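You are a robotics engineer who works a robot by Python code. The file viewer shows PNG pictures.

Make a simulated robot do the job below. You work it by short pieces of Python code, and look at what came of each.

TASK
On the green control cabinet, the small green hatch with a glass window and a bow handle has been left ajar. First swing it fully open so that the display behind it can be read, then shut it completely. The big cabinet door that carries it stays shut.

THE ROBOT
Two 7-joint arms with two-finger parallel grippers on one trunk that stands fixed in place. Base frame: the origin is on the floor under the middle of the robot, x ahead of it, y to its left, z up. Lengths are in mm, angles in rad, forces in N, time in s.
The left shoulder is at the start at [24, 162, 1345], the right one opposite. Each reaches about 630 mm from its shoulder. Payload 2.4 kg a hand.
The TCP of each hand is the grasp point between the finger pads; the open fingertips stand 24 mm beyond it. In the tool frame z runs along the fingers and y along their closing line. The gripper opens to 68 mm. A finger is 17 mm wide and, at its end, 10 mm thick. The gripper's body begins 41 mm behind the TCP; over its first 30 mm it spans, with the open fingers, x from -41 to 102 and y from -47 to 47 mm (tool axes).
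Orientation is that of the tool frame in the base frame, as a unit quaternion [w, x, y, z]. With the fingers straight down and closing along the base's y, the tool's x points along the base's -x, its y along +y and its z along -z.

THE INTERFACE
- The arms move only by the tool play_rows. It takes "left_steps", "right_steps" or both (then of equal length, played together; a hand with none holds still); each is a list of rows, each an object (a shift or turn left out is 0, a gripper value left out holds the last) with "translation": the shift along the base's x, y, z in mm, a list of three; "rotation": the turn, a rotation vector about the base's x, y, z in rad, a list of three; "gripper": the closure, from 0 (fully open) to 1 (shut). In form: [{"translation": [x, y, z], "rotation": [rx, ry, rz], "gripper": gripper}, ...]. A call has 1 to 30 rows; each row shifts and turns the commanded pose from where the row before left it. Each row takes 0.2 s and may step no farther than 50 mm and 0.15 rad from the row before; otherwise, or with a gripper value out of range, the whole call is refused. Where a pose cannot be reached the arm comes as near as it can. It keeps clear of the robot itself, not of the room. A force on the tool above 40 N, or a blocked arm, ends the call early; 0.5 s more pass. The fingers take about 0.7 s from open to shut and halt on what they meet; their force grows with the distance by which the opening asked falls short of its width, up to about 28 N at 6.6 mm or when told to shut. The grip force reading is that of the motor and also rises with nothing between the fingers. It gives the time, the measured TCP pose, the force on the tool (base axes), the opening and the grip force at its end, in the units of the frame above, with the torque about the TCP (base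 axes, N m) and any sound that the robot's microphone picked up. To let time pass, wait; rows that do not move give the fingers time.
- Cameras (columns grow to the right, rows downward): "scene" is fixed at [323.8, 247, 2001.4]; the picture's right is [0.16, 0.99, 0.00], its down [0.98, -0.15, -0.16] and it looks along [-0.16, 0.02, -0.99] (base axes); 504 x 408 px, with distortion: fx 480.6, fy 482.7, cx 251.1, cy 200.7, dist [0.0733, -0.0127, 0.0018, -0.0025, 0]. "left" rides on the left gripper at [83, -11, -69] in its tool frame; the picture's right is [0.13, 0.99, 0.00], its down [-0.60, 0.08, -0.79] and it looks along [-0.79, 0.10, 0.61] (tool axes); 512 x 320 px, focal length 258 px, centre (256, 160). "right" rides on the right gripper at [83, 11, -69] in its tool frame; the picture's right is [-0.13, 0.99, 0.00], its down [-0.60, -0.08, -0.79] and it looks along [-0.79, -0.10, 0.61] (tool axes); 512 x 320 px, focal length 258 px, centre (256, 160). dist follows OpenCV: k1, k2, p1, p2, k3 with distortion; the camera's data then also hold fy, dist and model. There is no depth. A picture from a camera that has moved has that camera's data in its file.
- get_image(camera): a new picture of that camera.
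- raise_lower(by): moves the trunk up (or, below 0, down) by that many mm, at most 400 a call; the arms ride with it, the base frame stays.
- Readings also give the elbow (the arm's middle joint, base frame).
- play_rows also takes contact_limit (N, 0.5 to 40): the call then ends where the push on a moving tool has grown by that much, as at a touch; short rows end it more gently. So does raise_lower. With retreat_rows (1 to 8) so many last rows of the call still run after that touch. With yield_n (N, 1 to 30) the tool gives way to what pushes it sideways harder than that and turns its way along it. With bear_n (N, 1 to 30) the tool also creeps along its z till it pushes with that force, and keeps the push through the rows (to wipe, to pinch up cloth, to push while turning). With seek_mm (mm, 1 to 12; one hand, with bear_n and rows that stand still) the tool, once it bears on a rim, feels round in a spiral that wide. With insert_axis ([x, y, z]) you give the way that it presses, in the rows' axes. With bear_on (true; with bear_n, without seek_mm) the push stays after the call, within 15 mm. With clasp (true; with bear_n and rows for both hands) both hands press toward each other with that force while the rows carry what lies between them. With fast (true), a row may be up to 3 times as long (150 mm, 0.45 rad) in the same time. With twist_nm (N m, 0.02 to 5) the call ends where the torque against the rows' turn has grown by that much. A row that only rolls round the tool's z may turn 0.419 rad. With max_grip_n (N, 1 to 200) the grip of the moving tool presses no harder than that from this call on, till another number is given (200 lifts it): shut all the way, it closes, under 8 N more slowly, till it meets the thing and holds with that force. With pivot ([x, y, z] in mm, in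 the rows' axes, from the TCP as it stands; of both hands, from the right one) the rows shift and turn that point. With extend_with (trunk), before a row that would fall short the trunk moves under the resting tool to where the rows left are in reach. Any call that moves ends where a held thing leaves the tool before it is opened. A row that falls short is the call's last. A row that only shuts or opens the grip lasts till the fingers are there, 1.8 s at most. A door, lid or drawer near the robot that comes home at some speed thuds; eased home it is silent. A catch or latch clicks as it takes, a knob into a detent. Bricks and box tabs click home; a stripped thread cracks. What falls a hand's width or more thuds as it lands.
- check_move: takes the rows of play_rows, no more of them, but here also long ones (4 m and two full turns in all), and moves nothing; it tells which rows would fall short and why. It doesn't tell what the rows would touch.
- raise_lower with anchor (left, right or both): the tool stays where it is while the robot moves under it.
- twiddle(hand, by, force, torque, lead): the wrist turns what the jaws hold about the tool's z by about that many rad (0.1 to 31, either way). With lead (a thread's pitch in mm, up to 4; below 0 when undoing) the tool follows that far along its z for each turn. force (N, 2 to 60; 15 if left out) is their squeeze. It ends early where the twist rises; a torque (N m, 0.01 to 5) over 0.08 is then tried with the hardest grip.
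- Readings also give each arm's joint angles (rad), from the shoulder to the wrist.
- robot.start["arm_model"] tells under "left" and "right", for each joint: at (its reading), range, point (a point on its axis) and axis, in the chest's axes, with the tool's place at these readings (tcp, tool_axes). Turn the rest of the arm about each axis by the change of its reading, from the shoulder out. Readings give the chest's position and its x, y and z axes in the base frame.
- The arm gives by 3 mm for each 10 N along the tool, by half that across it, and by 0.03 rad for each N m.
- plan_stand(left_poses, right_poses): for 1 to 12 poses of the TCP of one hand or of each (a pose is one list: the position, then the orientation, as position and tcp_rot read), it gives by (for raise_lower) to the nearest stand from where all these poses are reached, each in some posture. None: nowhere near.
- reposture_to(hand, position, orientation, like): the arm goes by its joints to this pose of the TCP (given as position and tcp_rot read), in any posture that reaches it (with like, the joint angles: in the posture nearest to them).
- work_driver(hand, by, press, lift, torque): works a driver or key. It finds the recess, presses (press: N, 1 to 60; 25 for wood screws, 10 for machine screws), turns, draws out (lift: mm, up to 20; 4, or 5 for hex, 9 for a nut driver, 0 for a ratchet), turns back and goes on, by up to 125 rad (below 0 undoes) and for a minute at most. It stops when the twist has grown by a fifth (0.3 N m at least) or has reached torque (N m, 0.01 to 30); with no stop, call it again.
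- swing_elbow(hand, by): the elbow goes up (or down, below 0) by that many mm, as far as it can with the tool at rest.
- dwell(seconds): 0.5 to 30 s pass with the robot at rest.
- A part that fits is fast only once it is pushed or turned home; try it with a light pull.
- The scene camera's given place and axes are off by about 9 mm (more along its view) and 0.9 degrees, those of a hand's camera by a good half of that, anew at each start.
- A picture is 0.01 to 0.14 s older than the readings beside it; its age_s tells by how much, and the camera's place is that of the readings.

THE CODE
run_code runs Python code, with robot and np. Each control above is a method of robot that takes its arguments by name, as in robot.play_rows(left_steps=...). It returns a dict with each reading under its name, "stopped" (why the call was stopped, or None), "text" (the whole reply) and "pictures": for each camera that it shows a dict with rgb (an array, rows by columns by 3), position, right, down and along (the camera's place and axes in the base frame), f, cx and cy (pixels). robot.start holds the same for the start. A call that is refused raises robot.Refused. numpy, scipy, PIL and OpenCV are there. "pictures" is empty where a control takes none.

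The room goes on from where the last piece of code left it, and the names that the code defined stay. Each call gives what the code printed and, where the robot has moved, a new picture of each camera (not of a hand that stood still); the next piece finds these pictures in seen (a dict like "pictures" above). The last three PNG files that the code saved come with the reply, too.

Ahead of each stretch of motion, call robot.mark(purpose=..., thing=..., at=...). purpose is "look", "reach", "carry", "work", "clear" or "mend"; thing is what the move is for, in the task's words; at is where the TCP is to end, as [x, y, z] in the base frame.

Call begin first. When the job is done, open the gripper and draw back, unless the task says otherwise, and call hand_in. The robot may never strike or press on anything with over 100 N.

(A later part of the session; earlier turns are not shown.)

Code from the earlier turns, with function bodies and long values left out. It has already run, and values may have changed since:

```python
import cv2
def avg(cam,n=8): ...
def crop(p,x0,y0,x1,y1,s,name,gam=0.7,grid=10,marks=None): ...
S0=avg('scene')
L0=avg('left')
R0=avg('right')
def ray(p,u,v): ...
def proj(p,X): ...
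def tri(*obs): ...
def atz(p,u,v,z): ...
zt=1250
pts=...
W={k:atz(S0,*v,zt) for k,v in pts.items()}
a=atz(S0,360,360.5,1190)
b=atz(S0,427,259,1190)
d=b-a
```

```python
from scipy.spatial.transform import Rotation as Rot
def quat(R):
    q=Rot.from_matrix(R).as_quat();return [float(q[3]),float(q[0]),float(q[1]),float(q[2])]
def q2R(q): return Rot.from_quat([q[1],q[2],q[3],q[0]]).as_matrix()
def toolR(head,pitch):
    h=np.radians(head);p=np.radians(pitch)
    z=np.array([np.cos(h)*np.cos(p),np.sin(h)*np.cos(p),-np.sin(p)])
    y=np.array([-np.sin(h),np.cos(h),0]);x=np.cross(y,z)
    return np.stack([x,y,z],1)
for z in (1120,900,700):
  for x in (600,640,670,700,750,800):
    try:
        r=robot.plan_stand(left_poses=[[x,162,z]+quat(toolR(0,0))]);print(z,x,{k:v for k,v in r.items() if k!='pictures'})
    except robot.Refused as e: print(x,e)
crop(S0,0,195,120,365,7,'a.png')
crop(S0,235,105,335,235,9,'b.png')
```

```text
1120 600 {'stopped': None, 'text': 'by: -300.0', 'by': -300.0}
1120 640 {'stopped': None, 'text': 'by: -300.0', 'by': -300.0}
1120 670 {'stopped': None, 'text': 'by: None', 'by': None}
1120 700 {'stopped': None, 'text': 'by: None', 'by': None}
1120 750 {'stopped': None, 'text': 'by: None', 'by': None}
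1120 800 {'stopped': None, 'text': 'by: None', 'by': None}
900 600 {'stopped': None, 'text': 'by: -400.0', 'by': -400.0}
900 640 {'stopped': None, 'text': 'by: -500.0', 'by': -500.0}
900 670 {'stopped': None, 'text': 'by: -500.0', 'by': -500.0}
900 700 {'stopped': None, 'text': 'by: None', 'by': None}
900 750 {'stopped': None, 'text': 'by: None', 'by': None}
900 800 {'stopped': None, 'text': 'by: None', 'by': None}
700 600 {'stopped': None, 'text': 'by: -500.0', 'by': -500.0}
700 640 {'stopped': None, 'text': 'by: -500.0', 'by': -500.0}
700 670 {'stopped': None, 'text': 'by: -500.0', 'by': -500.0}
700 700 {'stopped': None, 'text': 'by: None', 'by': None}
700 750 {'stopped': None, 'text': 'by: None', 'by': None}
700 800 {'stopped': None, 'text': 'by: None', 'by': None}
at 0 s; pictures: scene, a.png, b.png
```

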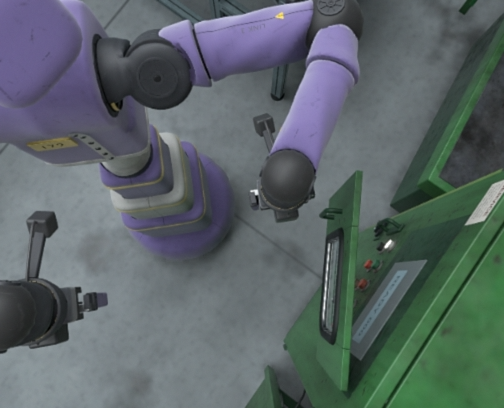

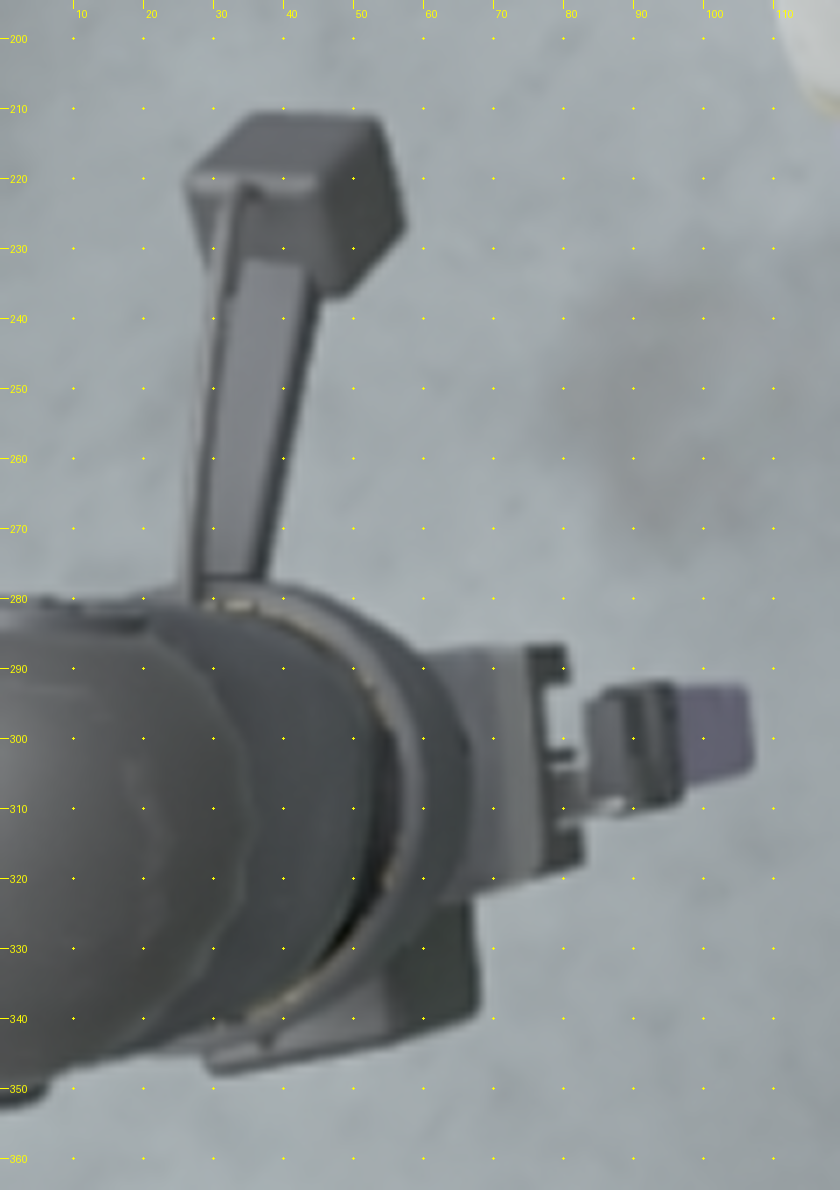

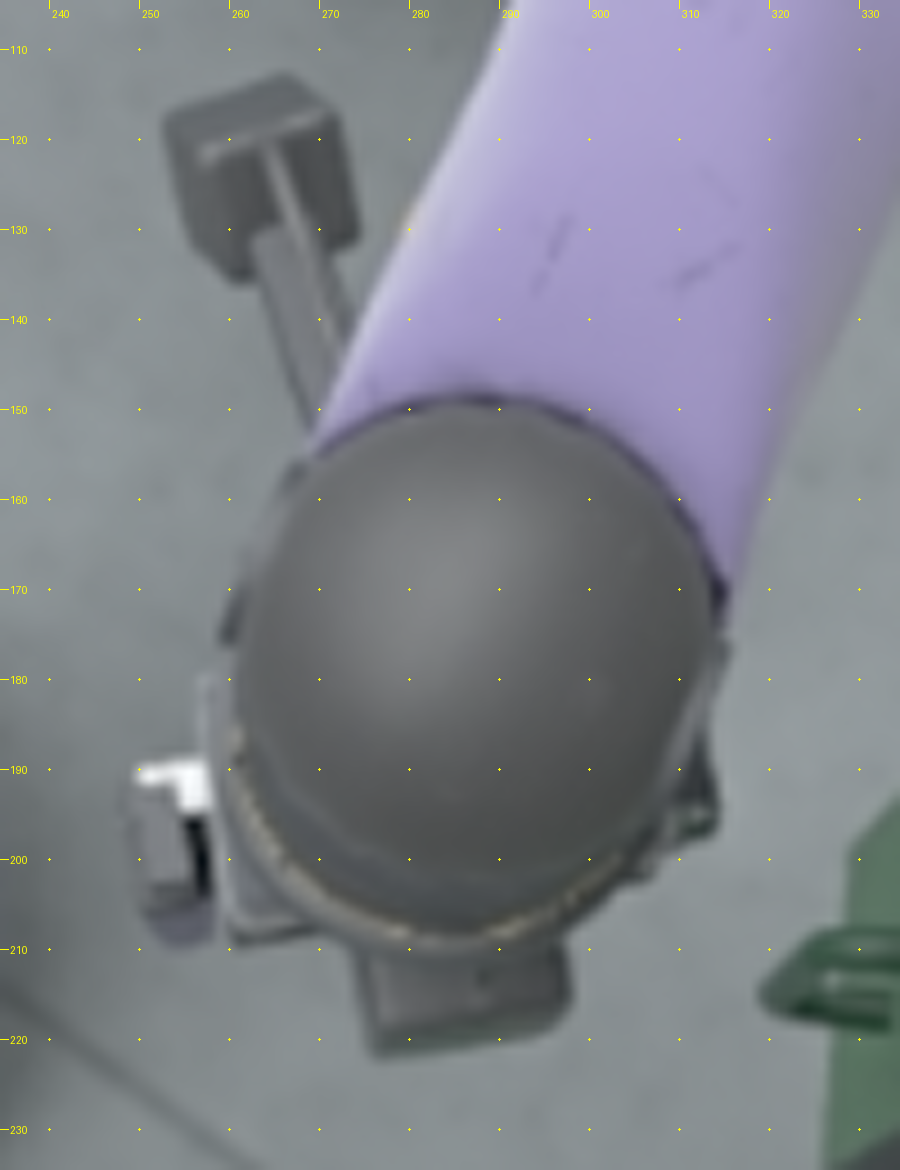

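```python
from scipy.optimize import least_squares, minimize
AM=robot.start['arm_model']
CP=np.array(robot.start['chest position']);CA=np.array(robot.start['chest axes']).T
def fk(side,q,dz=0,cp=None,ca=None):
    m=AM[side];R=(CA if ca is None else ca).copy();t=(CP if cp is None else cp)+[0,0,dz];pts=[]
    for i in range(7):
        p=np.array(m['point'][i]);a=np.array(m['axis'][i]);a=a/np.linalg.norm(a)
        pts.append(R@p+t)
        Ri=cv2.Rodrigues(a*(q[i]-m['at'][i]))[0]
        t=t+R@(p-Ri@p);R=R@Ri
    return R@np.array(m['tcp'])+t,R@np.array(m['tool_axes']).T,np.array(pts)
for s in ('left','right'): print(*fk(s,AM[s]['at']),sep='\n')
H=np.array([505.,353.,0])
def un(a):
    t=np.radians(135+a);return np.array([np.cos(t),np.sin(t),0]),np.array([-np.sin(t),np.cos(t),0])
u,n=un(30);B0=np.array([230,393.5,1122]);bu,bn=(B0-H)@u,(B0-H)@n;print(bu,bn)
def bar(a,z=1122):
    u,n=un(a);return H+bu*u+bn*n+[0,0,z]
def box(x0,x1,y0,y1,z0,z1,k=3):
    return np.array([[x,y,z] for x in np.linspace(x0,x1,k) for y in np.linspace(y0,y1,k) for z in np.linspace(z0,z1,k)])
def gpts(op):
    h=op/2
    return np.vstack([box(-8.5,8.5,h,h+10,-30,24),box(-8.5,8.5,-h-10,-h,-30,24),box(-19,19,-38,38,-62,-41),box(-41,-20,-17,17,-110,-62),box(68,102,-26,4,-92,-56),[[34*np.cos(t),34*np.sin(t),z] for t in np.linspace(0,6.28,12) for z in(-62,-100,-140,-180)]])
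def sd_box(P,lo,hi):
    c=(np.array(lo)+hi)/2;e=(np.array(hi)-lo)/2;q=np.abs(P-c)-e
    return np.linalg.norm(np.maximum(q,0),axis=1)+np.minimum(q.max(1),0)
def sd_hatch(P,a):
    u,n=un(a);Q=np.stack([(P-H)@u,(P-H)@n,P[:,2]],1)
    return np.minimum(sd_box(Q,[0,-10,978],[333,1.5,1250]),sd_box(Q,[55,-10,1040],[248,9,1188]))
def sd_cab(P):
    u,n=un(0);Q=np.stack([(P-H)@u,(P-H)@n,P[:,2]],1)
    return sd_box(Q,[-70,-400,0],[410,-13,1310])
def seg(a,b,k=7): return np.linspace(a,b,k)
G=gpts(10)
lim=np.array(AM['left']['range'])
def solve(a,dz,q0,depth=10,pitch=None,freez=False):
    def res(x):
        q=x[:7];p,R,pts=fk('left',q,dz)
        g=p+R[:,2]*depth
        b=bar(a,x[7])
        Pw=G@R.T+p
        arm=np.vstack([seg(pts[1],pts[3]),seg(pts[3],pts[5])])
        r=list((g-b)*1.0)+[R[2,1]*300]
        r+=[max(0,6-sd_hatch(Pw[:54],a).min()),max(0,12-sd_hatch(Pw[54:],a).min()),max(0,55-sd_hatch(arm,a).min())]
        r+=[max(0,125-np.hypot((pts[3][0]-15)*1.0,max(0,abs(pts[3][1])-60)))]
        if pitch is not None: r.append((np.degrees(np.arcsin(-R[2,2]))-pitch))
        u,n=un(a)
        r.append(0.01*np.degrees(np.arctan2(-R[:,2]@u,-R[:,2]@n)))
        return r
    lo=np.r_[lim[:,0]+0.08,1105];hi=np.r_[lim[:,1]-0.08,1140];lo[3]=0.3
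    s=least_squares(res,np.clip(np.r_[q0,1122],lo+1e-3,hi-1e-3),bounds=(lo,hi),x_scale=[1]*7+[100],max_nfev=60)
    p,R,pts=fk('left',s.x[:7],dz)
    return np.linalg.norm(s.fun[:-1]),s.fun[-1]*100,np.degrees(np.arcsin(-R[2,2])),s.x,pts[3],R[2,0]
import time;t0=time.time()
for dz in (0,-100,-200):
  for a in (0,30,60,90,100,110,120):
    best=None
    for q0 in ([1.5,0.3,-1.2,1.0,-1,1.5,-2],[1.2,0.0,1.2,1.0,-1,1.5,1],[1.2,0.0,0.5,0.6,0.5,1.5,-1]):
        o=solve(a,dz,q0)
        if best is None or o[0]+abs(o[1])*0.01<best[0]+abs(best[1])*0.01: best=o
    print(dz,a,'err %.1f swivel %.0f pitch %.0f'%best[:3],best[3],best[4].round(),round(best[5],2))
print(time.time()-t0)
```

```text
[ 214.299  306.002 1244.272]
[[-1.    -0.     0.002]
 [-0.     1.     0.001]
 [-0.002  0.001 -1.   ]]
[[  24.507  101.001 1343.373]
 [  24.509  162.101 1343.345]
 [  14.18   232.718 1351.513]
 [  15.416  400.272 1376.942]
 [  87.745  384.907 1391.973]
 [ 213.953  305.851 1410.319]
 [ 214.108  305.835 1355.302]]
[ 323.006    5.007 1340.165]
[[-1.    -0.     0.003]
 [-0.     1.     0.001]
 [-0.003  0.001 -1.   ]]
[[  24.499 -101.2   1343.398]
 [  24.495 -162.3   1343.326]
 [  88.679 -178.84  1370.732]
 [ 242.761 -191.887 1440.272]
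 [ 283.743 -135.028 1467.706]
 [ 322.559    4.856 1506.214]
 [ 322.715    4.94  1451.198]]
276.11177355614586 32.055241438486014
0 0 err 0.0 swivel 10 pitch -40 [   0.42     0.452    1.445    0.461   -0.87     1.392    0.505 1130.79 ] [ 107.  290. 1157.] -0.76
0 30 err 0.0 swivel 0 pitch 71 [   0.97     1.762   -1.238    2.159   -1.968    1.348   -1.321 1130.974] [  12.  402. 1363.] -0.32
0 60 err 11.0 swivel -59 pitch 72 [   1.36     1.193   -1.498    2.028   -1.535    1.753   -2.553 1128.884] [ 135.  375. 1320.] 0.32
0 90 err 2.9 swivel 73 pitch -10 [   0.288    0.016   -0.865    1.49     1.569    1.927   -1.726 1140.   ] [ 105.  146. 1117.] -0.98
0 100 err 0.8 swivel 72 pitch 0 [   0.491   -0.321   -0.573    1.039    1.569    1.926   -1.606 1136.368] [ 145.   73. 1155.] -1.0
0 110 err 11.1 swivel 112 pitch -37 [   0.571   -0.24    -0.656    0.497    1.082    1.692   -1.05  1139.849] [ 162.   90. 1160.] -0.8
0 120 err 16.6 swivel 117 pitch 1 [   0.72    -0.186   -0.962    0.865    2.061    1.668   -1.447 1126.565] [ 185.   97. 1177.] -1.0
-100 0 err 0.0 swivel -19 pitch -46 [   0.265    0.285    0.848    1.08     0.2      0.94     2.849 1105.246] [  96.  248. 1030.] 0.7
-100 30 err 0.0 swivel -9 pitch -72 [   0.52    -0.171    1.419    1.344   -0.472    1.527    2.922 1121.261] [ 144.  147. 1035.] 0.32
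-100 60 err 0.0 swivel -29 pitch -29 [   0.409   -0.321    0.311    1.439    0.536    1.923   -1.978 1137.399] [ 135.   94. 1041.] -0.87
-100 90 err 14.9 swivel 39 pitch -57 [   0.42    -0.2     -0.238    0.992    0.47     1.91    -1.837 1132.54 ] [ 139.  109. 1039.] -0.54
-100 100 err 14.0 swivel -87 pitch 80 [   1.765    0.591   -1.569    1.439   -1.272    1.656   -1.333 1136.429] [ 234.  274. 1281.] 0.17
-100 110 err 17.4 swivel -105 pitch 78 [   1.766    0.502   -1.604    1.229   -1.257    1.556   -1.    1135.719] [ 244.  254. 1282.] 0.22
-100 120 err 14.5 swivel 125 pitch -38 [   0.583   -0.311   -0.319    0.903    0.772    1.261   -1.264 1139.483] [ 166.   81. 1067.] -0.79
-200 0 err 0.0 swivel -19 pitch -56 [   0.353    0.325    0.893    1.328    0.065    0.767    2.909 1107.788] [112. 258. 941.] 0.56
-200 30 err 0.0 swivel -53 pitch -14 [   0.773   -0.321    0.787    1.763    0.66     1.222    1.159 1110.806] [198. 104. 986.] 0.97
-200 60 err 11.9 swivel -64 pitch -59 [   0.398   -0.166    0.499    1.528    0.011    1.777    0.682 1106.361] [134. 135. 931.] 0.51
-200 90 err 14.5 swivel 37 pitch 89 [   2.191    0.679   -1.703    1.616   -1.099    1.814   -0.897 1137.771] [ 193.  292. 1255.] -0.02
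-200 100 err 14.2 swivel 83 pitch 88 [   2.273    0.424   -1.997    1.332   -0.988    1.638   -1.393 1128.277] [ 208.  239. 1279.] -0.04
-200 110 err 21.5 swivel 102 pitch -86 [   0.699   -0.079   -0.285    0.788    0.186    1.649   -1.411 1108.452] [194. 136. 974.] -0.07
-200 120 err 18.6 swivel -128 pitch 75 [   2.014    0.236   -1.703    0.684   -1.112    1.668   -0.707 1139.982] [ 243.  193. 1239.] 0.26
5.6854798793792725
at 0 s; pictures: none, as the robot has not moved
```

```python
st=robot.start
def pose(r,side): return np.array(r[side+'_position'],float),q2R(r[side+'_tcp_rot'])
tips=np.array([[x,y,24] for x in(-8.5,8.5) for y in(-44,-34,34,44)])
pl,Rl=pose(st,'left');pr,Rr=pose(st,'right')
print(Rl.T@(L0['position']-pl),Rr.T@(R0['position']-pr))
crop(L0,130,80,380,250,6,'a.png',marks=proj(L0,tips@Rl.T+pl))
crop(R0,130,70,380,240,6,'b.png',marks=proj(R0,tips@Rr.T+pr))
ex=np.array([[0,0,-166],[0,0,0]])
mk=np.vstack([proj(S0,np.vstack([tips,ex])@Rl.T+pl),proj(S0,np.vstack([tips,ex])@Rr.T+pr),proj(S0,[L0['position'],R0['position']])])
crop(S0,0,100,340,360,4,'c.png',marks=mk,grid=20)
print(proj(L0,tips@Rl.T+pl));print(proj(R0,tips@Rr.T+pr));print(mk)
```

```text
[ 83.96  -10.272 -69.612] [ 82.443  12.614 -71.386]
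[[163.207 117.025]
 [184.066 118.913]
 [317.501 130.99 ]
 [335.97  132.662]
 [157.161  88.462]
 [180.524  90.827]
 [328.933 105.853]
 [349.332 107.919]]
[[170.643 128.988]
 [189.072 127.211]
 [322.076 114.39 ]
 [342.844 112.388]
 [156.651 103.864]
 [177.003 101.682]
 [324.88   85.832]
 [348.13   83.34 ]]
[[252.406 216.323]
 [258.43  215.358]
 [299.283 208.829]
 [305.279 207.873]
 [250.762 206.137]
 [256.766 205.18 ]
 [297.482 198.694]
 [303.459 197.744]
 [286.739 185.276]
 [278.875 204.844]
 [ 47.258 321.097]
 [ 54.787 319.784]
 [105.321 311.037]
 [112.662 309.777]
 [ 46.266 308.379]
 [ 53.762 307.089]
 [104.075 298.492]
 [111.384 297.252]
 [ 11.64  322.241]
 [ 73.283 310.271]
 [265.294 143.207]
 [ 56.105 243.133]]
at 0 s; pictures: a.png, b.png, c.png
```

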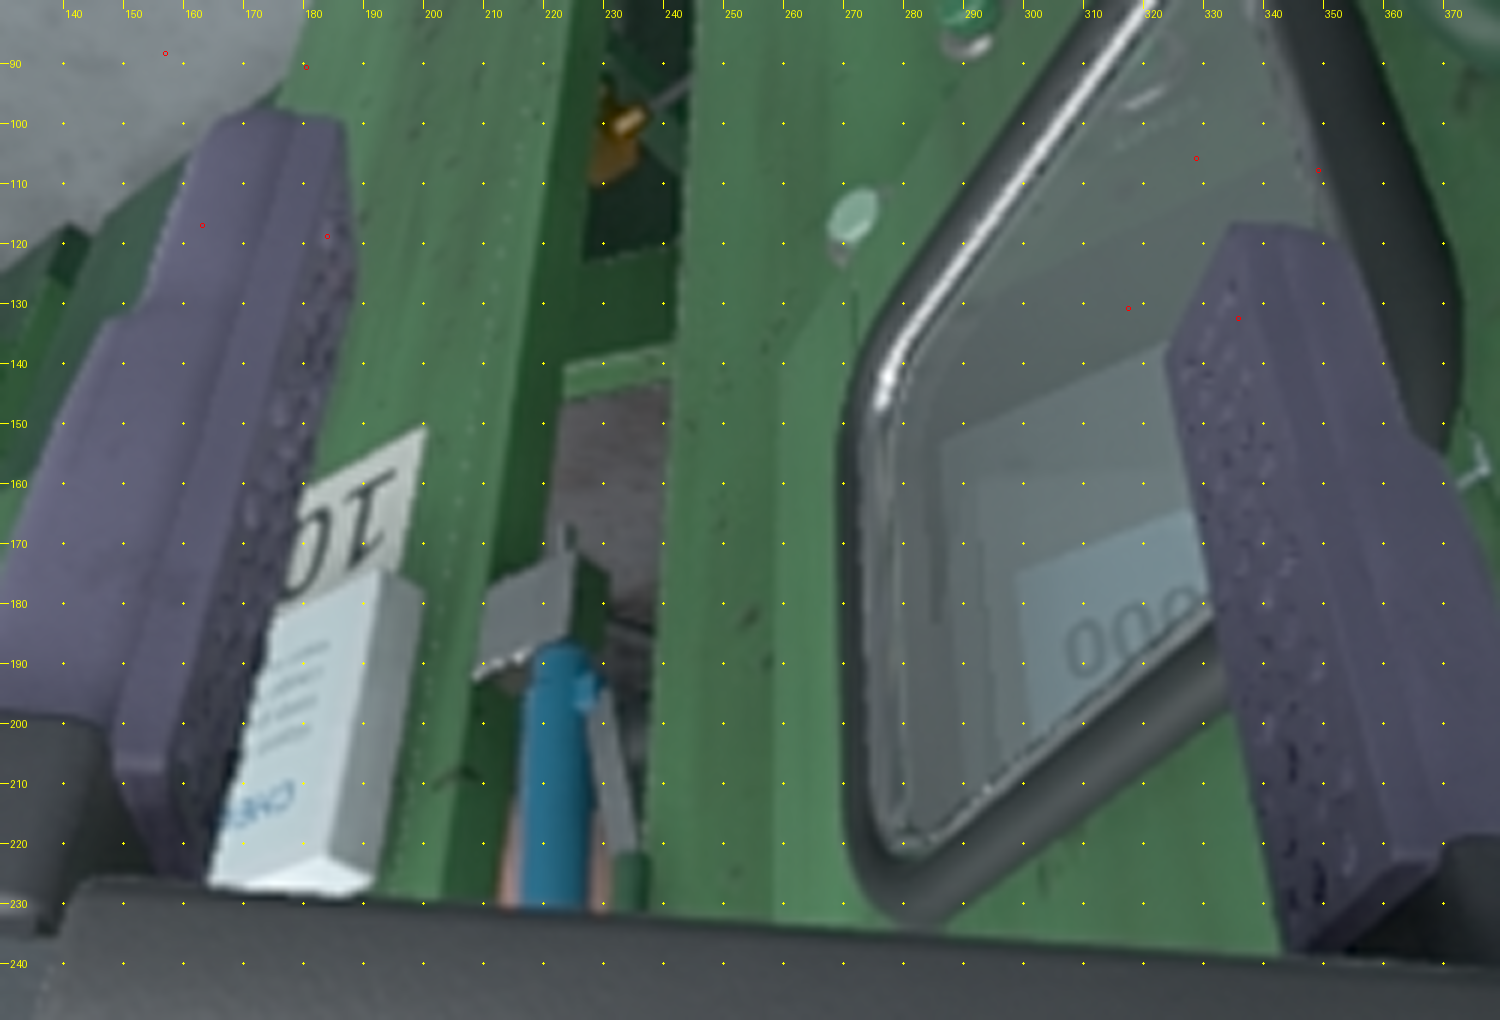

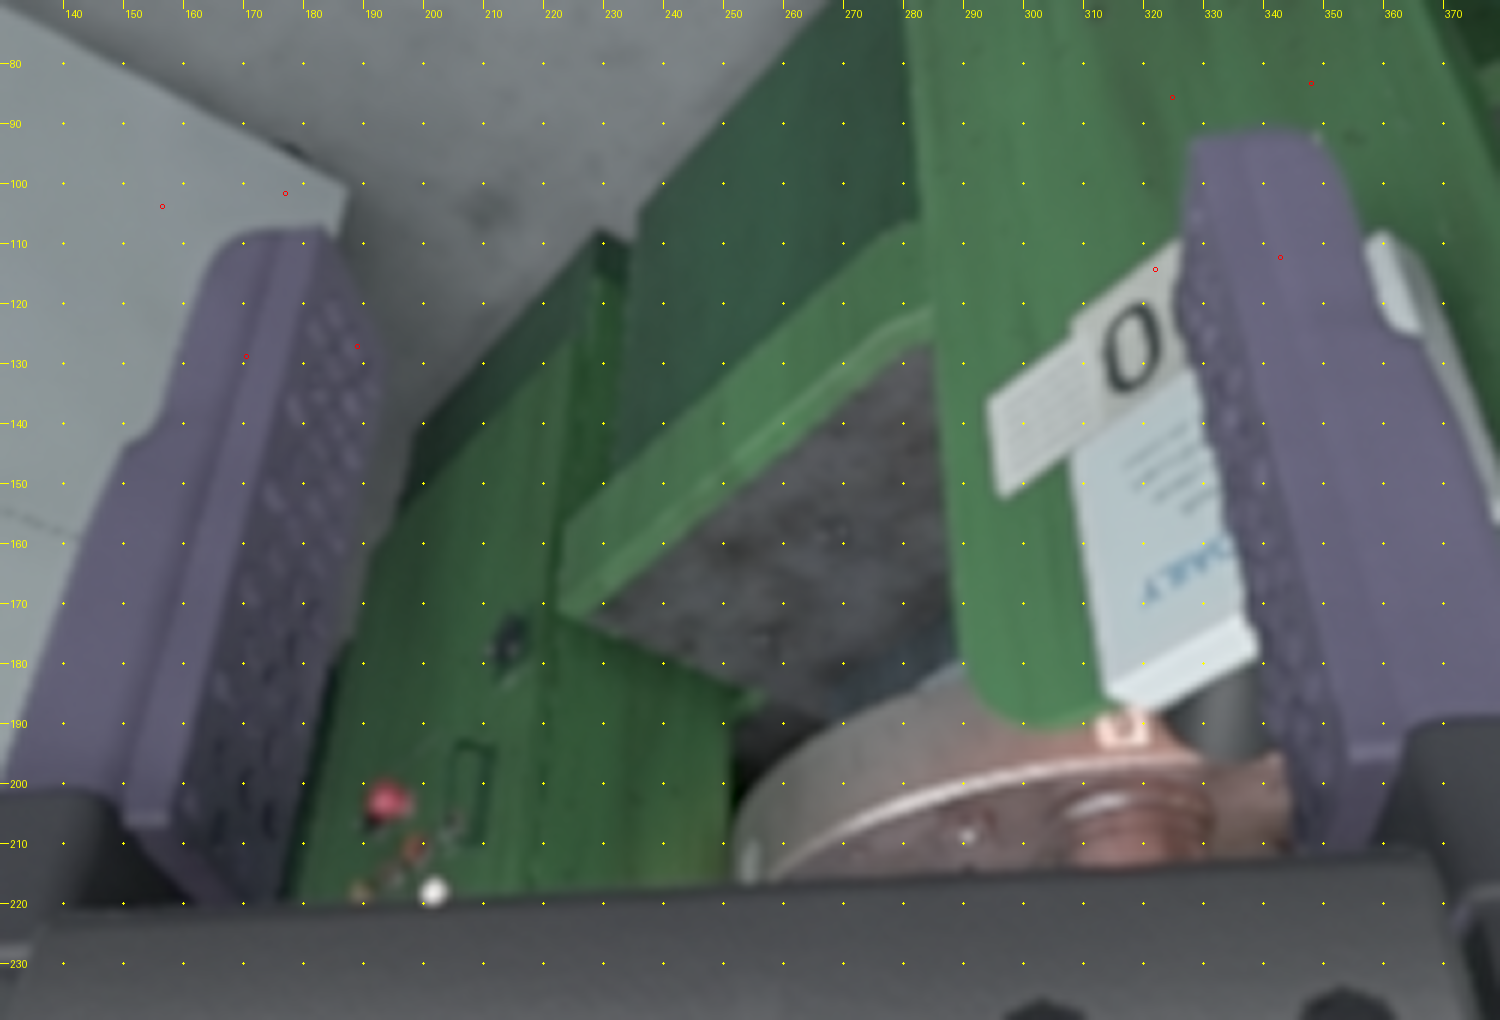

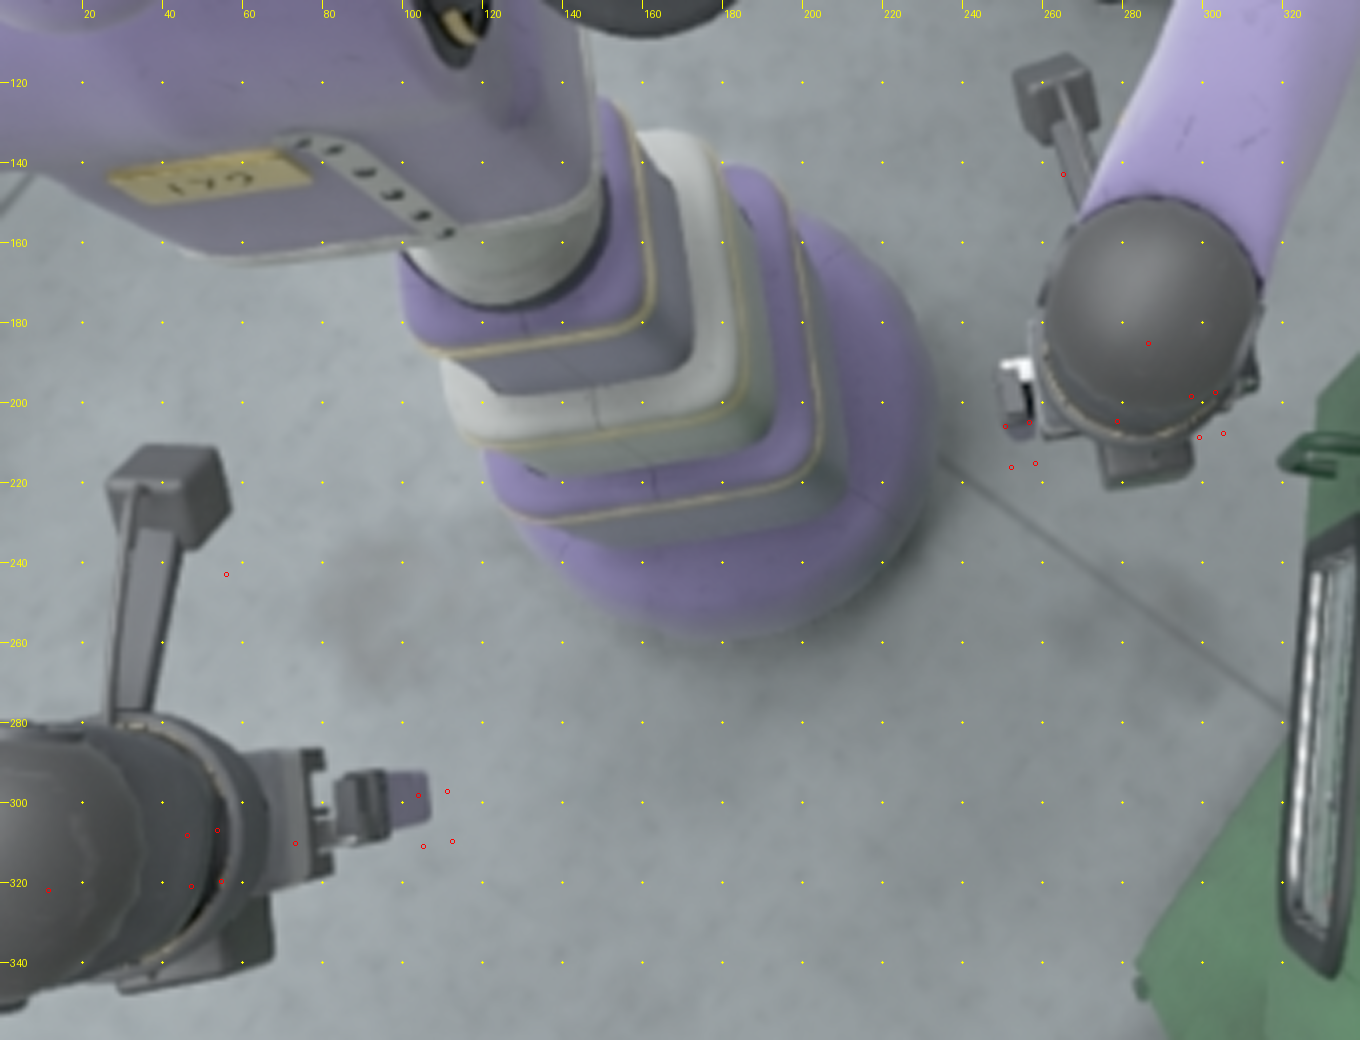

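```python
def corr(p,d):
    A=np.stack([p['right'],p['down'],p['along']],1)
    A2=A@cv2.Rodrigues(np.array(d[3:6],float))[0]
    q=dict(p);q['position']=np.array(p['position'])+A@d[:3];q['right'],q['down'],q['along']=A2.T
    return q
names=['hx','hy','ang','W','zt','zb','hu','hz1','hz0','so','s1','s2','th']
x0=np.array([510,352,30,332,1250,978,276,1160,1083,27,243,59,10.])
def hp(m,uu,nn,z,a=None):
    u,n=un(m['ang'] if a is None else a);return np.array([m['hx'],m['hy'],z])+uu*u+nn*n
def ld(p,A,B,uv):
    a,b=proj(p,[A,B]);d=(b-a)/np.linalg.norm(b-a);w=np.array(uv)-a;return d[0]*w[1]-d[1]*w[0]
free0=np.array([[491,376,914],[656,267,64],[1307,-579,51],[460,411,1083.]])
extra=[]
def resid(x):
    ds,dl,dr=x[:6],x[6:12],x[12:18];m=dict(zip(names,x[18:31]));F=x[31:].reshape(-1,3)
    S,L,Rr_=corr(S0,ds),corr(L0,dl),corr(R0,dr)
    r=list(ds/[5,5,9,.009,.009,.009])+list(dl/[3,3,4,.005,.005,.005])+list(dr/[3,3,4,.005,.005,.005])
    def ob(p,X,uv,s=1.): r.extend((proj(p,X)[0]-uv)/s)
    for t,uv in [((8,-34,24),(187,99)),((-8,-34,24),(189.5,124)),((8,34,24),(334,116)),((-8,34,24),(323,139))]: ob(L,pl+Rl@t,uv,2)
    for t,uv in [((8,-34,24),(183.5,107)),((-8,-34,24),(194,131)),((8,34,24),(327.5,92)),((-8,34,24),(325,118))]: ob(Rr_,pr+Rr@t,uv,2)
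    ob(S,pl+Rl@[-8,-39,24],(254.5,209.3),1);ob(S,pl+Rl@[0,0,-166],(286.5,176.5),2)
    ob(S,pr+Rr@[0,43,22],(106.7,298.3),1.5)
    ob(S,hp(m,m['W'],0,m['zt']),(355.7,170),.7);ob(S,hp(m,m['W'],-m['th'],m['zt']),(362.3,170.8),.7)
    ob(S,hp(m,0,0,m['zt']),(340.3,390),.7);ob(S,hp(m,0,-m['th'],m['zt']),(347,390.6),.7)
    ob(S,hp(m,m['W'],0,m['zb']),(329,198.5),.7)
    X=hp(m,0,0,m['zb']);ob(S,X,(315.7,358.5));ob(Rr_,X,(468,34),1.5);ob(L,X,(258.5,141),1.5)
    X=hp(m,m['s1'],0,m['zt']);ob(S,X,(351.5,225.5),.7);ob(L,X,(401,227))
    ob(S,hp(m,m['s2'],0,m['zt']),(342.3,348),.7)
    ob(L,hp(m,m['s1'],0,m['zb']),(331.5,31),2)
    X=hp(m,m['hu'],0,m['hz1']);ob(S,X,(341.5,211.2),.7);ob(L,X,(396,93),1.5)
    X=hp(m,m['hu'],0,m['hz0']);ob(S,X,(333.3,216.8),.7);ob(L,X,(367,38),1.5)
    A,B=hp(m,m['hu'],m['so'],1090),hp(m,m['hu'],m['so'],1150)
    r.append(ld(L,A,B,(353.3,45)));r.append(ld(L,A,B,(361.7,65)))
    ob(S,hp(m,m['hu'],m['so'],1122),(323,212.7),1)
    A,B=hp(m,m['W'],0,1050),hp(m,m['W'],0,1250)
    r.append(ld(L,A,B,(440,11.5)));r.append(ld(L,A,B,(510,82)))
    r.append(ld(L,hp(m,240,0,m['zt']),hp(m,320,0,m['zt']),(510,176.5)))
    r.append(ld(L,hp(m,0,0,980),hp(m,0,0,1200),(258.5,228)))
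    ob(Rr_,F[0],(471,6));ob(L,F[0],(271.5,115.5));ob(S,F[1],(267.5,364.5),1.5);ob(L,F[1],(236,11),1.5)
    ob(Rr_,F[2],(187.5,101));ob(L,F[2],(91.5,102.5));ob(S,F[3],(351.5,338.5));ob(L,F[3],(298.5,174.5))
    for f in extra: f(r,ob,m,dl,ds)
    return np.array(r)
xx=np.r_[np.zeros(18),x0,free0.ravel()]
sc=np.r_[[5,5,5,.01,.01,.01]*3,[5]*13,[10]*12]
sol=least_squares(resid,xx,x_scale=sc);xx=sol.x
sg=np.sqrt(np.diag(np.linalg.inv(sol.jac.T@sol.jac)))
print(sol.cost,len(sol.fun));print(xx[:18].reshape(3,6));M=dict(zip(names,xx[18:31]))
for k,s in zip(names,sg[18:31]): print(k,round(M[k],1),'+-',round(s,1))
print('bar',hp(M,M['hu'],M['so'],1122));print(sol.fun.round(1))
```

```text
12.721830789351769 96
[[ 1.587  8.456 16.934 -0.003 -0.001  0.002]
 [-2.138 -2.931 -1.882  0.003 -0.002 -0.006]
 [-1.724 -2.173 -1.991 -0.004 -0.002  0.002]]
hx 508.8 +- 2.2
hy 348.8 +- 1.4
ang 29.7 +- 0.3
W 326.4 +- 2.0
zt 1242.5 +- 1.2
zb 971.5 +- 3.6
hu 274.3 +- 1.7
hz1 1145.4 +- 2.5
hz0 1058.8 +- 3.7
so 27.7 +- 1.3
s1 238.2 +- 1.5
s2 57.7 +- 1.2
th 10.3 +- 0.9
bar [ 236.858  394.471 1122.   ]
[ 0.3  1.7  1.9 -0.3 -0.1  0.2 -0.7 -1.  -0.5  0.6 -0.3 -1.1 -0.6 -0.7 -0.5 -0.7 -0.5  0.4  0.2  0.4  0.3  0.6 -0.7 -0.6 -0.7 -0.8 -0.3  0.1 -0.2 -0.3  0.3
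 -0.2  0.1 -0.2  0.5 -0.2  0.2 -0.1  0.1  0.3 -0.1  0.4 -0.1  0.3 -0.5 -0.3  0.1  0.1 -0.9 -0.8 -0.2 -0.4 -0.3  0.6 -0.   0.6 -0.2  0.9  0.6  0.1  0.6  0.
 -0.3 -0.7  0.1  0.2  0.2 -0.1 -0.   0.7  0.5 -0.1 -0.4 -0.1  0.8 -1.3  0.2 -0.1  0.   0.   0.1  0.1 -0.  -0.1  0.7 -0.  -0.8 -0.2  0.1  0.2 -0.1 -0.2 -0.2
  0.1  0.2  0. ]
at 0 s; pictures: none, as the robot has not moved
```

```python
def gpose(a,beta=20,back=0,up=0,zg=1128,m=None,sw=0):
    m=m or M
    R=toolR(45+a-sw,90-beta);u,n=un(a)
    return hp(m,m['hu'],m['so'],zg,a)-8*R[:,2]+back*n+[0,0,up],R
def rows(p,R,poses,grip=None):
    out=[]
    for i,(p2,R2) in enumerate(poses):
        r={'translation':[float(v) for v in p2-p],'rotation':[float(v) for v in Rot.from_matrix(R2@R.T).as_rotvec()]}
        if grip is not None: r['gripper']=float(grip[i] if np.ndim(grip) else grip)
        out.append(r);p,R=p2,R2
    return out
angs=[29.7,40,50,60,70,80,85,90,95,100,103,106,108,110,112,115,120]
for beta in (17,20,25):
    ps=[gpose(29.7,beta,40,15)]+[gpose(a,beta) for a in angs]
    print(beta,robot.check_move(left_steps=rows(pl,Rl,ps))['text'])
ps=[gpose(29.7,20,40,15)]+[gpose(a,20) for a in (30,50,70,90,100,80,60,40,20,10,0,-1)]
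print(robot.check_move(left_steps=rows(pl,Rl,ps))['text'])
```

```text
17 left hand would fall short: row 17, 18 (row 17: the arm is stretched; short by 13.0 mm and 0.035 rad; no clear posture reaches the last pose from here; it does with the tool turned by [-0.14, -0.506, 0.0] rad about the base axes; with extend_with the robot looks for a place from which the rows are in reach)
20 left hand would fall short: row 16, 17, 18 (row 16: the arm is stretched; short by 7.0 mm and 0.017 rad; no clear posture reaches the last pose from here; it does with the tool turned by [-0.14, -0.506, 0.0] rad about the base axes; with extend_with the robot looks for a place from which the rows are in reach)
25 left hand would fall short: row 15, 16, 17, 18 (row 15: the arm is stretched; short by 12.0 mm and 0.035 rad; no clear posture reaches the last pose from here; with extend_with the robot looks for a place from which the rows are in reach)
every row is in reach
at 0 s; pictures: scene
```

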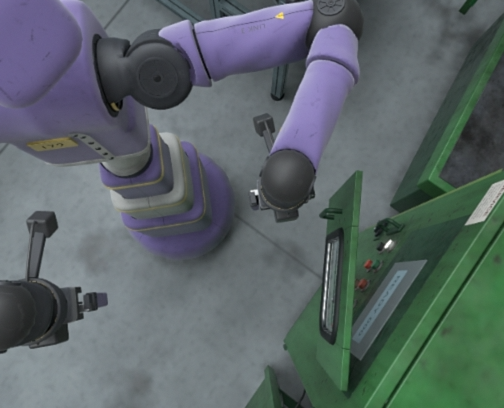

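```python
from scipy.spatial.transform import Slerp
def ease(n,ramp=2):
    w=np.ones(n)
    for i in range(ramp):
        w[i]=min(w[i],(i+1)/(ramp+1));w[-1-i]=min(w[-1-i],(i+1)/(ramp+1))
    return np.cumsum(w)/w.sum()
def line(p,R,p2,R2,n,ramp=2):
    s=ease(n,ramp);rv=Rot.from_matrix(R2@R.T).as_rotvec()
    return [(p+(p2-p)*t,Rot.from_rotvec(rv*t).as_matrix()@R) for t in s],s
BETA=19
p1,R1=gpose(M['ang'],BETA,25,30)
ps,s=line(pl,Rl,p1,R1,12)
rw=rows(pl,Rl,ps,0.45*s)
print(robot.check_move(left_steps=rw)['text'])
robot.mark(purpose='reach',thing='bow handle of the small green hatch',at=[float(v) for v in gpose(M['ang'],BETA)[0]])
r=robot.play_rows(left_steps=rw);print(r['text']);print(p1,quat(R1))
cmd=(p1,R1)
```

```text
every row is in reach
time_s: 3.4
left_position: [228.7, 364.8, 1166.9]
left_tcp_rot: [0.131, -0.598, 0.784, 0.101]
left_contact_force: [0.3, 0.0, 0.7]
left_moment: [-0.01, 0.0, -0.02]
left_opening: 37.0
left_grip_force: 0.0
left_joint angles: [0.723, 1.803, -0.913, 2.288, -1.888, 1.415, -1.223]
left_elbow: [13.6, 400.0, 1383.1]
right_position: [327.4, 7.6, 1339.6]
right_tcp_rot: [-0.001, 0.0, 1.0, -0.002]
right_contact_force: [-1.2, -0.6, 0.3]
right_moment: [0.0, -0.02, 0.0]
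right_opening: 67.9
right_grip_force: 0.0
right_joint angles: [1.991, 0.232, -1.435, 1.456, -1.197, 1.829, -1.843]
right_elbow: [243.5, -191.1, 1438.0]
left joints allow a turn about the tool's z of: [1.745, -4.189]
trunk travel left (down, up): [-558.0, 292.0]
chest position: [9.2, 2.8, 1343.4]
chest axes: [[0.9998, 0.0, -0.0209], [0.0, 1.0, -0.0021], [0.0209, 0.0021, 0.9998]]
[ 229.577  367.844 1165.564] [0.13119908149362894, -0.5983979342460412, 0.7840147958359771, 0.10013747158566431]
at 3 s; pictures: scene, left
```

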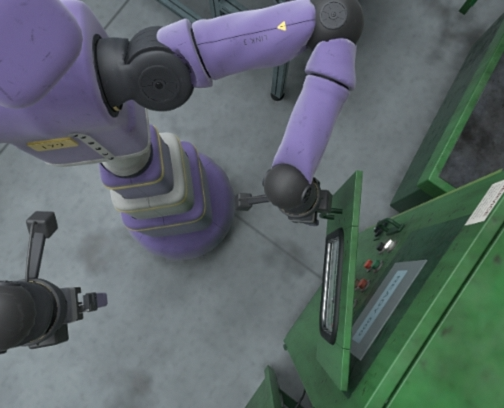

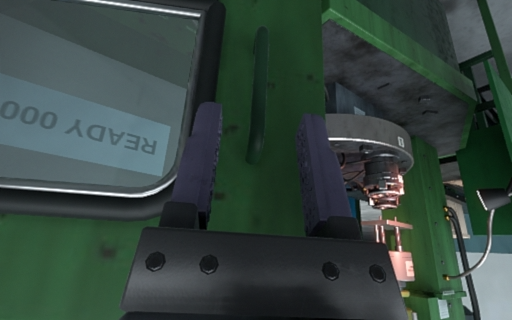

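```python
r1=r;L1=avg('left');S1=avg('scene')
pa,Ra=pose(r1,'left');print(Ra.T@(L1['position']-pa))
Lc=corr(L1,xx[6:12])
mk=proj(Lc,[hp(M,M['hu'],nn,z) for nn in(0,M['so']) for z in (M['hz0'],M['hz1'])]+[hp(M,M['W'],0,z) for z in (1000,1050,1100)]+[hp(M,M['s1'],0,z) for z in (1000,1200)]+[pa])
print(mk)
crop(L1,170,0,360,210,6,'a.png',marks=mk,gam=0.55)
crop(S1,230,150,380,260,8,'b.png',marks=proj(corr(S1,xx[:6]),[pa+Ra@[0,0,-166],pa+Ra@[-8,-23,24],pa+Ra@[-8,23,24]]))
```

```text
[ 81.663  -8.711 -69.361]
[[253.343  49.336]
 [247.183 154.646]
 [257.968  19.63 ]
 [251.592 138.141]
 [316.316   1.916]
 [318.277  48.499]
 [320.568 102.946]
 [213.554 -13.216]
 [180.175 237.828]
 [256.853 156.15 ]]
at 3 s; pictures: a.png, b.png
```

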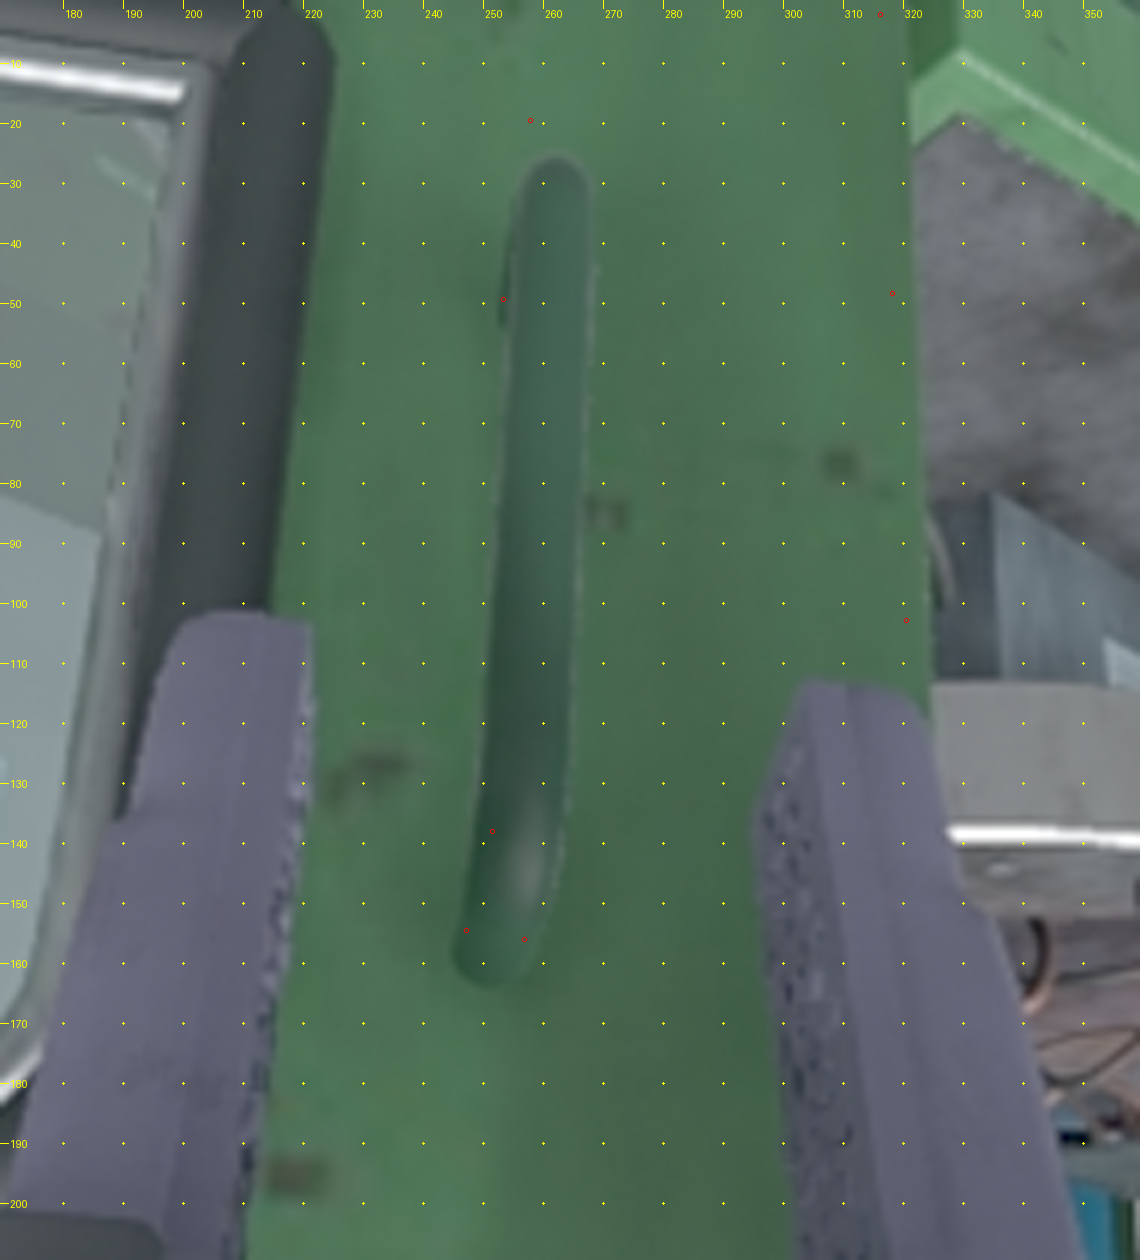

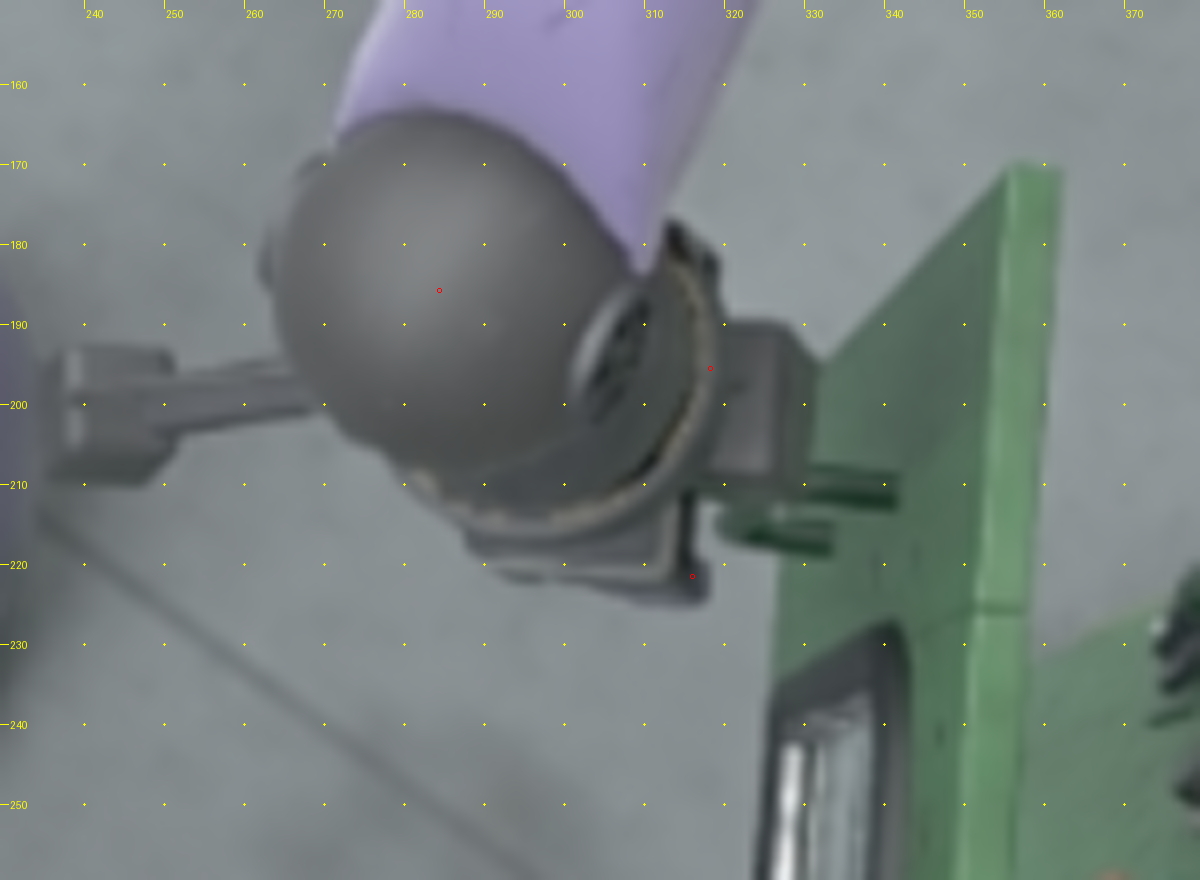

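```python
camT=np.array([83,-11,-69.])
print(L1['position'],pa+Ra@camT,p1+R1@camT, fk('left',r1['left_joint angles'])[0]-pa, fk('left',st['left_joint angles'])[0]-pl)
L1b=dict(L1);L1b['position']=(L1['position']+pa+Ra@camT+p1+R1@camT)/3
def onplane(p,uv,m,nn=0,a=None):
    o,d=ray(p,*uv);u,n=un(m['ang'] if a is None else a);P=hp(m,0,nn,0,a);return o+d*((P-o)@n)/(d@n)
def ex1(r,ob,m,dl,ds):
    L=corr(L1b,dl);La=corr(L0,dl)
    ob(L,hp(m,m['hu'],0,m['hz1']),(251.3,158),1.5)
    ob(L,hp(m,m['hu'],0,m['hz0']),(257.3,52),2.5)
    A,B=hp(m,m['hu'],m['so'],1070),hp(m,m['hu'],m['so'],1140)
    r.append(ld(L,A,B,(261.5,40))/1.5);r.append(ld(L,A,B,(257,120))/1.5)
    A,B=hp(m,m['W'],0,1000),hp(m,m['W'],0,1100)
    r.append(ld(L,A,B,(321,15))/1.5);r.append(ld(L,A,B,(324.5,110))/1.5)
    for a,b in [((384,44),(269.5,85)),((388,133),(219,195.5))]: ob(L,onplane(La,a,m),b,2.5)
extra=[ex1]
sol=least_squares(resid,xx,x_scale=sc);xx=sol.x
sg=np.sqrt(np.diag(np.linalg.inv(sol.jac.T@sol.jac)))
print(sol.cost,len(sol.fun));print(xx[:18].reshape(3,6));M=dict(zip(names,xx[18:31]))
for k,s in zip(names,sg[18:31]): print(k,round(M[k],1),'+-',round(s,1))
print('bar',hp(M,M['hu'],M['so'],1122));print(sol.fun[-12:].round(1))
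```

```text
[ 210.8  266.2 1205.8] [ 212.703  264.49  1205.019] [ 213.56   267.576 1203.783] [-4.63  -1.125 -0.283] [-4.163 -2.755  0.364]
13.737613787406232 108
[[ 1.666  8.444 18.221 -0.002 -0.002 -0.001]
 [-2.293 -2.846 -2.506  0.004 -0.001 -0.007]
 [-1.87  -2.054 -2.162 -0.003 -0.001  0.002]]
hx 507.1 +- 1.6
hy 348.8 +- 1.3
ang 29.9 +- 0.3
W 325.6 +- 1.7
zt 1243.3 +- 0.9
zb 973.0 +- 3.1
hu 273.8 +- 1.5
hz1 1147.0 +- 1.2
hz0 1060.9 +- 2.2
so 27.4 +- 1.1
s1 237.8 +- 1.4
s2 57.5 +- 1.2
th 10.4 +- 0.9
bar [ 235.673  393.681 1122.   ]
[-0.1 -0.1 -0.2 -0.1 -0.3  0.2 -0.5  0.1 -0.4  0.1 -0.3 -0.1]
at 3 s; pictures: none, as the robot has not moved
```

```python
def show(r):
    print('stopped:',r['stopped'])
    for l in r['text'].split('\n'):
        if not l.startswith(('right_','chest axes','trunk')): print(l)
pnow=L1b['position']-R1@camT
p2,R2=gpose(M['ang'],BETA,zg=1129)
ps,s=line(pnow,R1,p2,R2,4,1)
rw=rows(pnow,R1,ps,0.45)
r=robot.play_rows(left_steps=rw,contact_limit=8);show(r)
if not r['stopped']:
    r=robot.play_rows(left_steps=[{'gripper':1.0}]);show(r)
print(p2,quat(R2));r2=r
```

```text
stopped: None
time_s: 5.3
left_position: [234.7, 391.2, 1137.7]
left_tcp_rot: [0.13, -0.597, 0.785, 0.101]
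left_contact_force: [-0.9, 0.0, -0.1]
left_moment: [0.02, 0.0, -0.02]
left_opening: 37.0
left_grip_force: 0.1
left_joint angles: [0.667, 1.777, -0.99, 2.159, -1.958, 1.285, -1.286]
left_elbow: [19.2, 401.8, 1376.5]
left joints allow a turn about the tool's z of: [1.745, -4.189]
chest position: [9.2, 3.0, 1343.4]
stopped: None
time_s: 6.0
left_position: [234.8, 391.7, 1137.7]
left_tcp_rot: [0.129, -0.598, 0.785, 0.099]
left_contact_force: [-1.5, -0.4, 0.0]
left_mean force: [-0.09, 0.33, 0.54]
left_moment: [-0.06, -0.1, 0.01]
left_opening: 8.9
left_grip_force: 28.2
left_joint angles: [0.667, 1.777, -0.99, 2.155, -1.955, 1.281, -1.29]
left_elbow: [19.2, 401.8, 1376.5]
left joints allow a turn about the tool's z of: [1.745, -4.189]
chest position: [8.8, 3.0, 1343.4]
[ 234.994  391.167 1136.564] [0.13104383729703292, -0.5996114512104573, 0.7830870930981737, 0.10034054468065426]
at 6 s; pictures: scene, left
```

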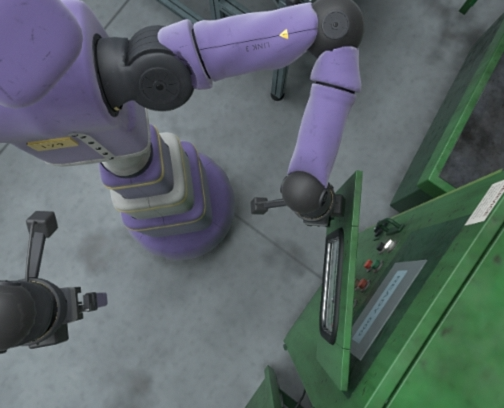

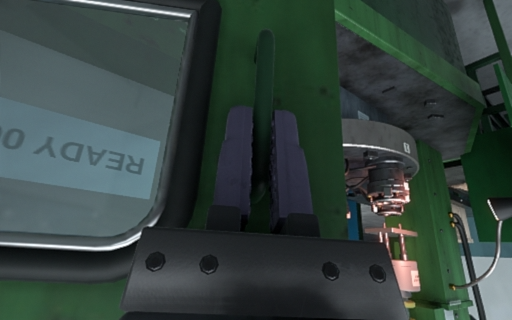

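```python
L2=avg('left',4)
def Rz(d): return Rot.from_euler('z',d,degrees=True).as_matrix()
HG=hp(M,0,-4,0)
def arc(p,R,da,n,ramp=2,hg=None):
    hg=HG if hg is None else hg
    return [(hg+Rz(da*t)@(p-hg),Rz(da*t)@R) for t in ease(n,ramp)]
pg,Rg=pose(r2,'left');A0=M['ang']
def state(r):
    p,R=pose(r,'left');v=p-HG;v0=pg-HG
    a=A0+(np.degrees(np.arctan2(v[1],v[0])-np.arctan2(v0[1],v0[0]))+180)%360-180
    u,n=un(a);F=np.array(r.get('left_mean force',r['left_contact_force']))
    print('angle %.1f radius %.1f (%.1f) z %.1f'%(a,np.hypot(*v[:2]),np.hypot(*v0[:2]),p[2]),'turn',np.degrees(Rot.from_matrix(R@Rg.T).as_rotvec())+[0,0,A0],'F u,n,z',np.array([F@u,F@n,F[2]]))
    return a
ps=arc(pg,Rg,35,11)
robot.mark(purpose='work',thing='small green hatch: swing it fully open',at=[float(v) for v in gpose(100,BETA)[0]])
r=robot.play_rows(left_steps=rows(pg,Rg,ps),yield_n=6);show(r);state(r);print(ps[-1][0]);r3=r
```

```text
stopped: None
time_s: 8.6
left_position: [258.6, 226.5, 1136.6]
left_tcp_rot: [-0.099, 0.804, -0.569, -0.14]
left_contact_force: [-7.3, -2.7, 1.3]
left_moment: [0.25, -0.07, 0.14]
left_opening: 8.9
left_grip_force: 28.3
left_joint angles: [0.981, 1.028, -1.091, 2.199, -1.908, 2.039, -0.171]
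left_elbow: [148.8, 355.7, 1272.8]
left joints allow a turn about the tool's z of: [2.793, -2.793]
chest position: [7.6, 0.8, 1344.4]
angle 64.8 radius 279.6 (276.1) z 1136.6 turn [ 1.054 -0.022 64.697] F u,n,z [7.783 0.064 1.3  ]
[ 261.819  227.839 1137.7  ]
at 9 s; pictures: scene, left
```

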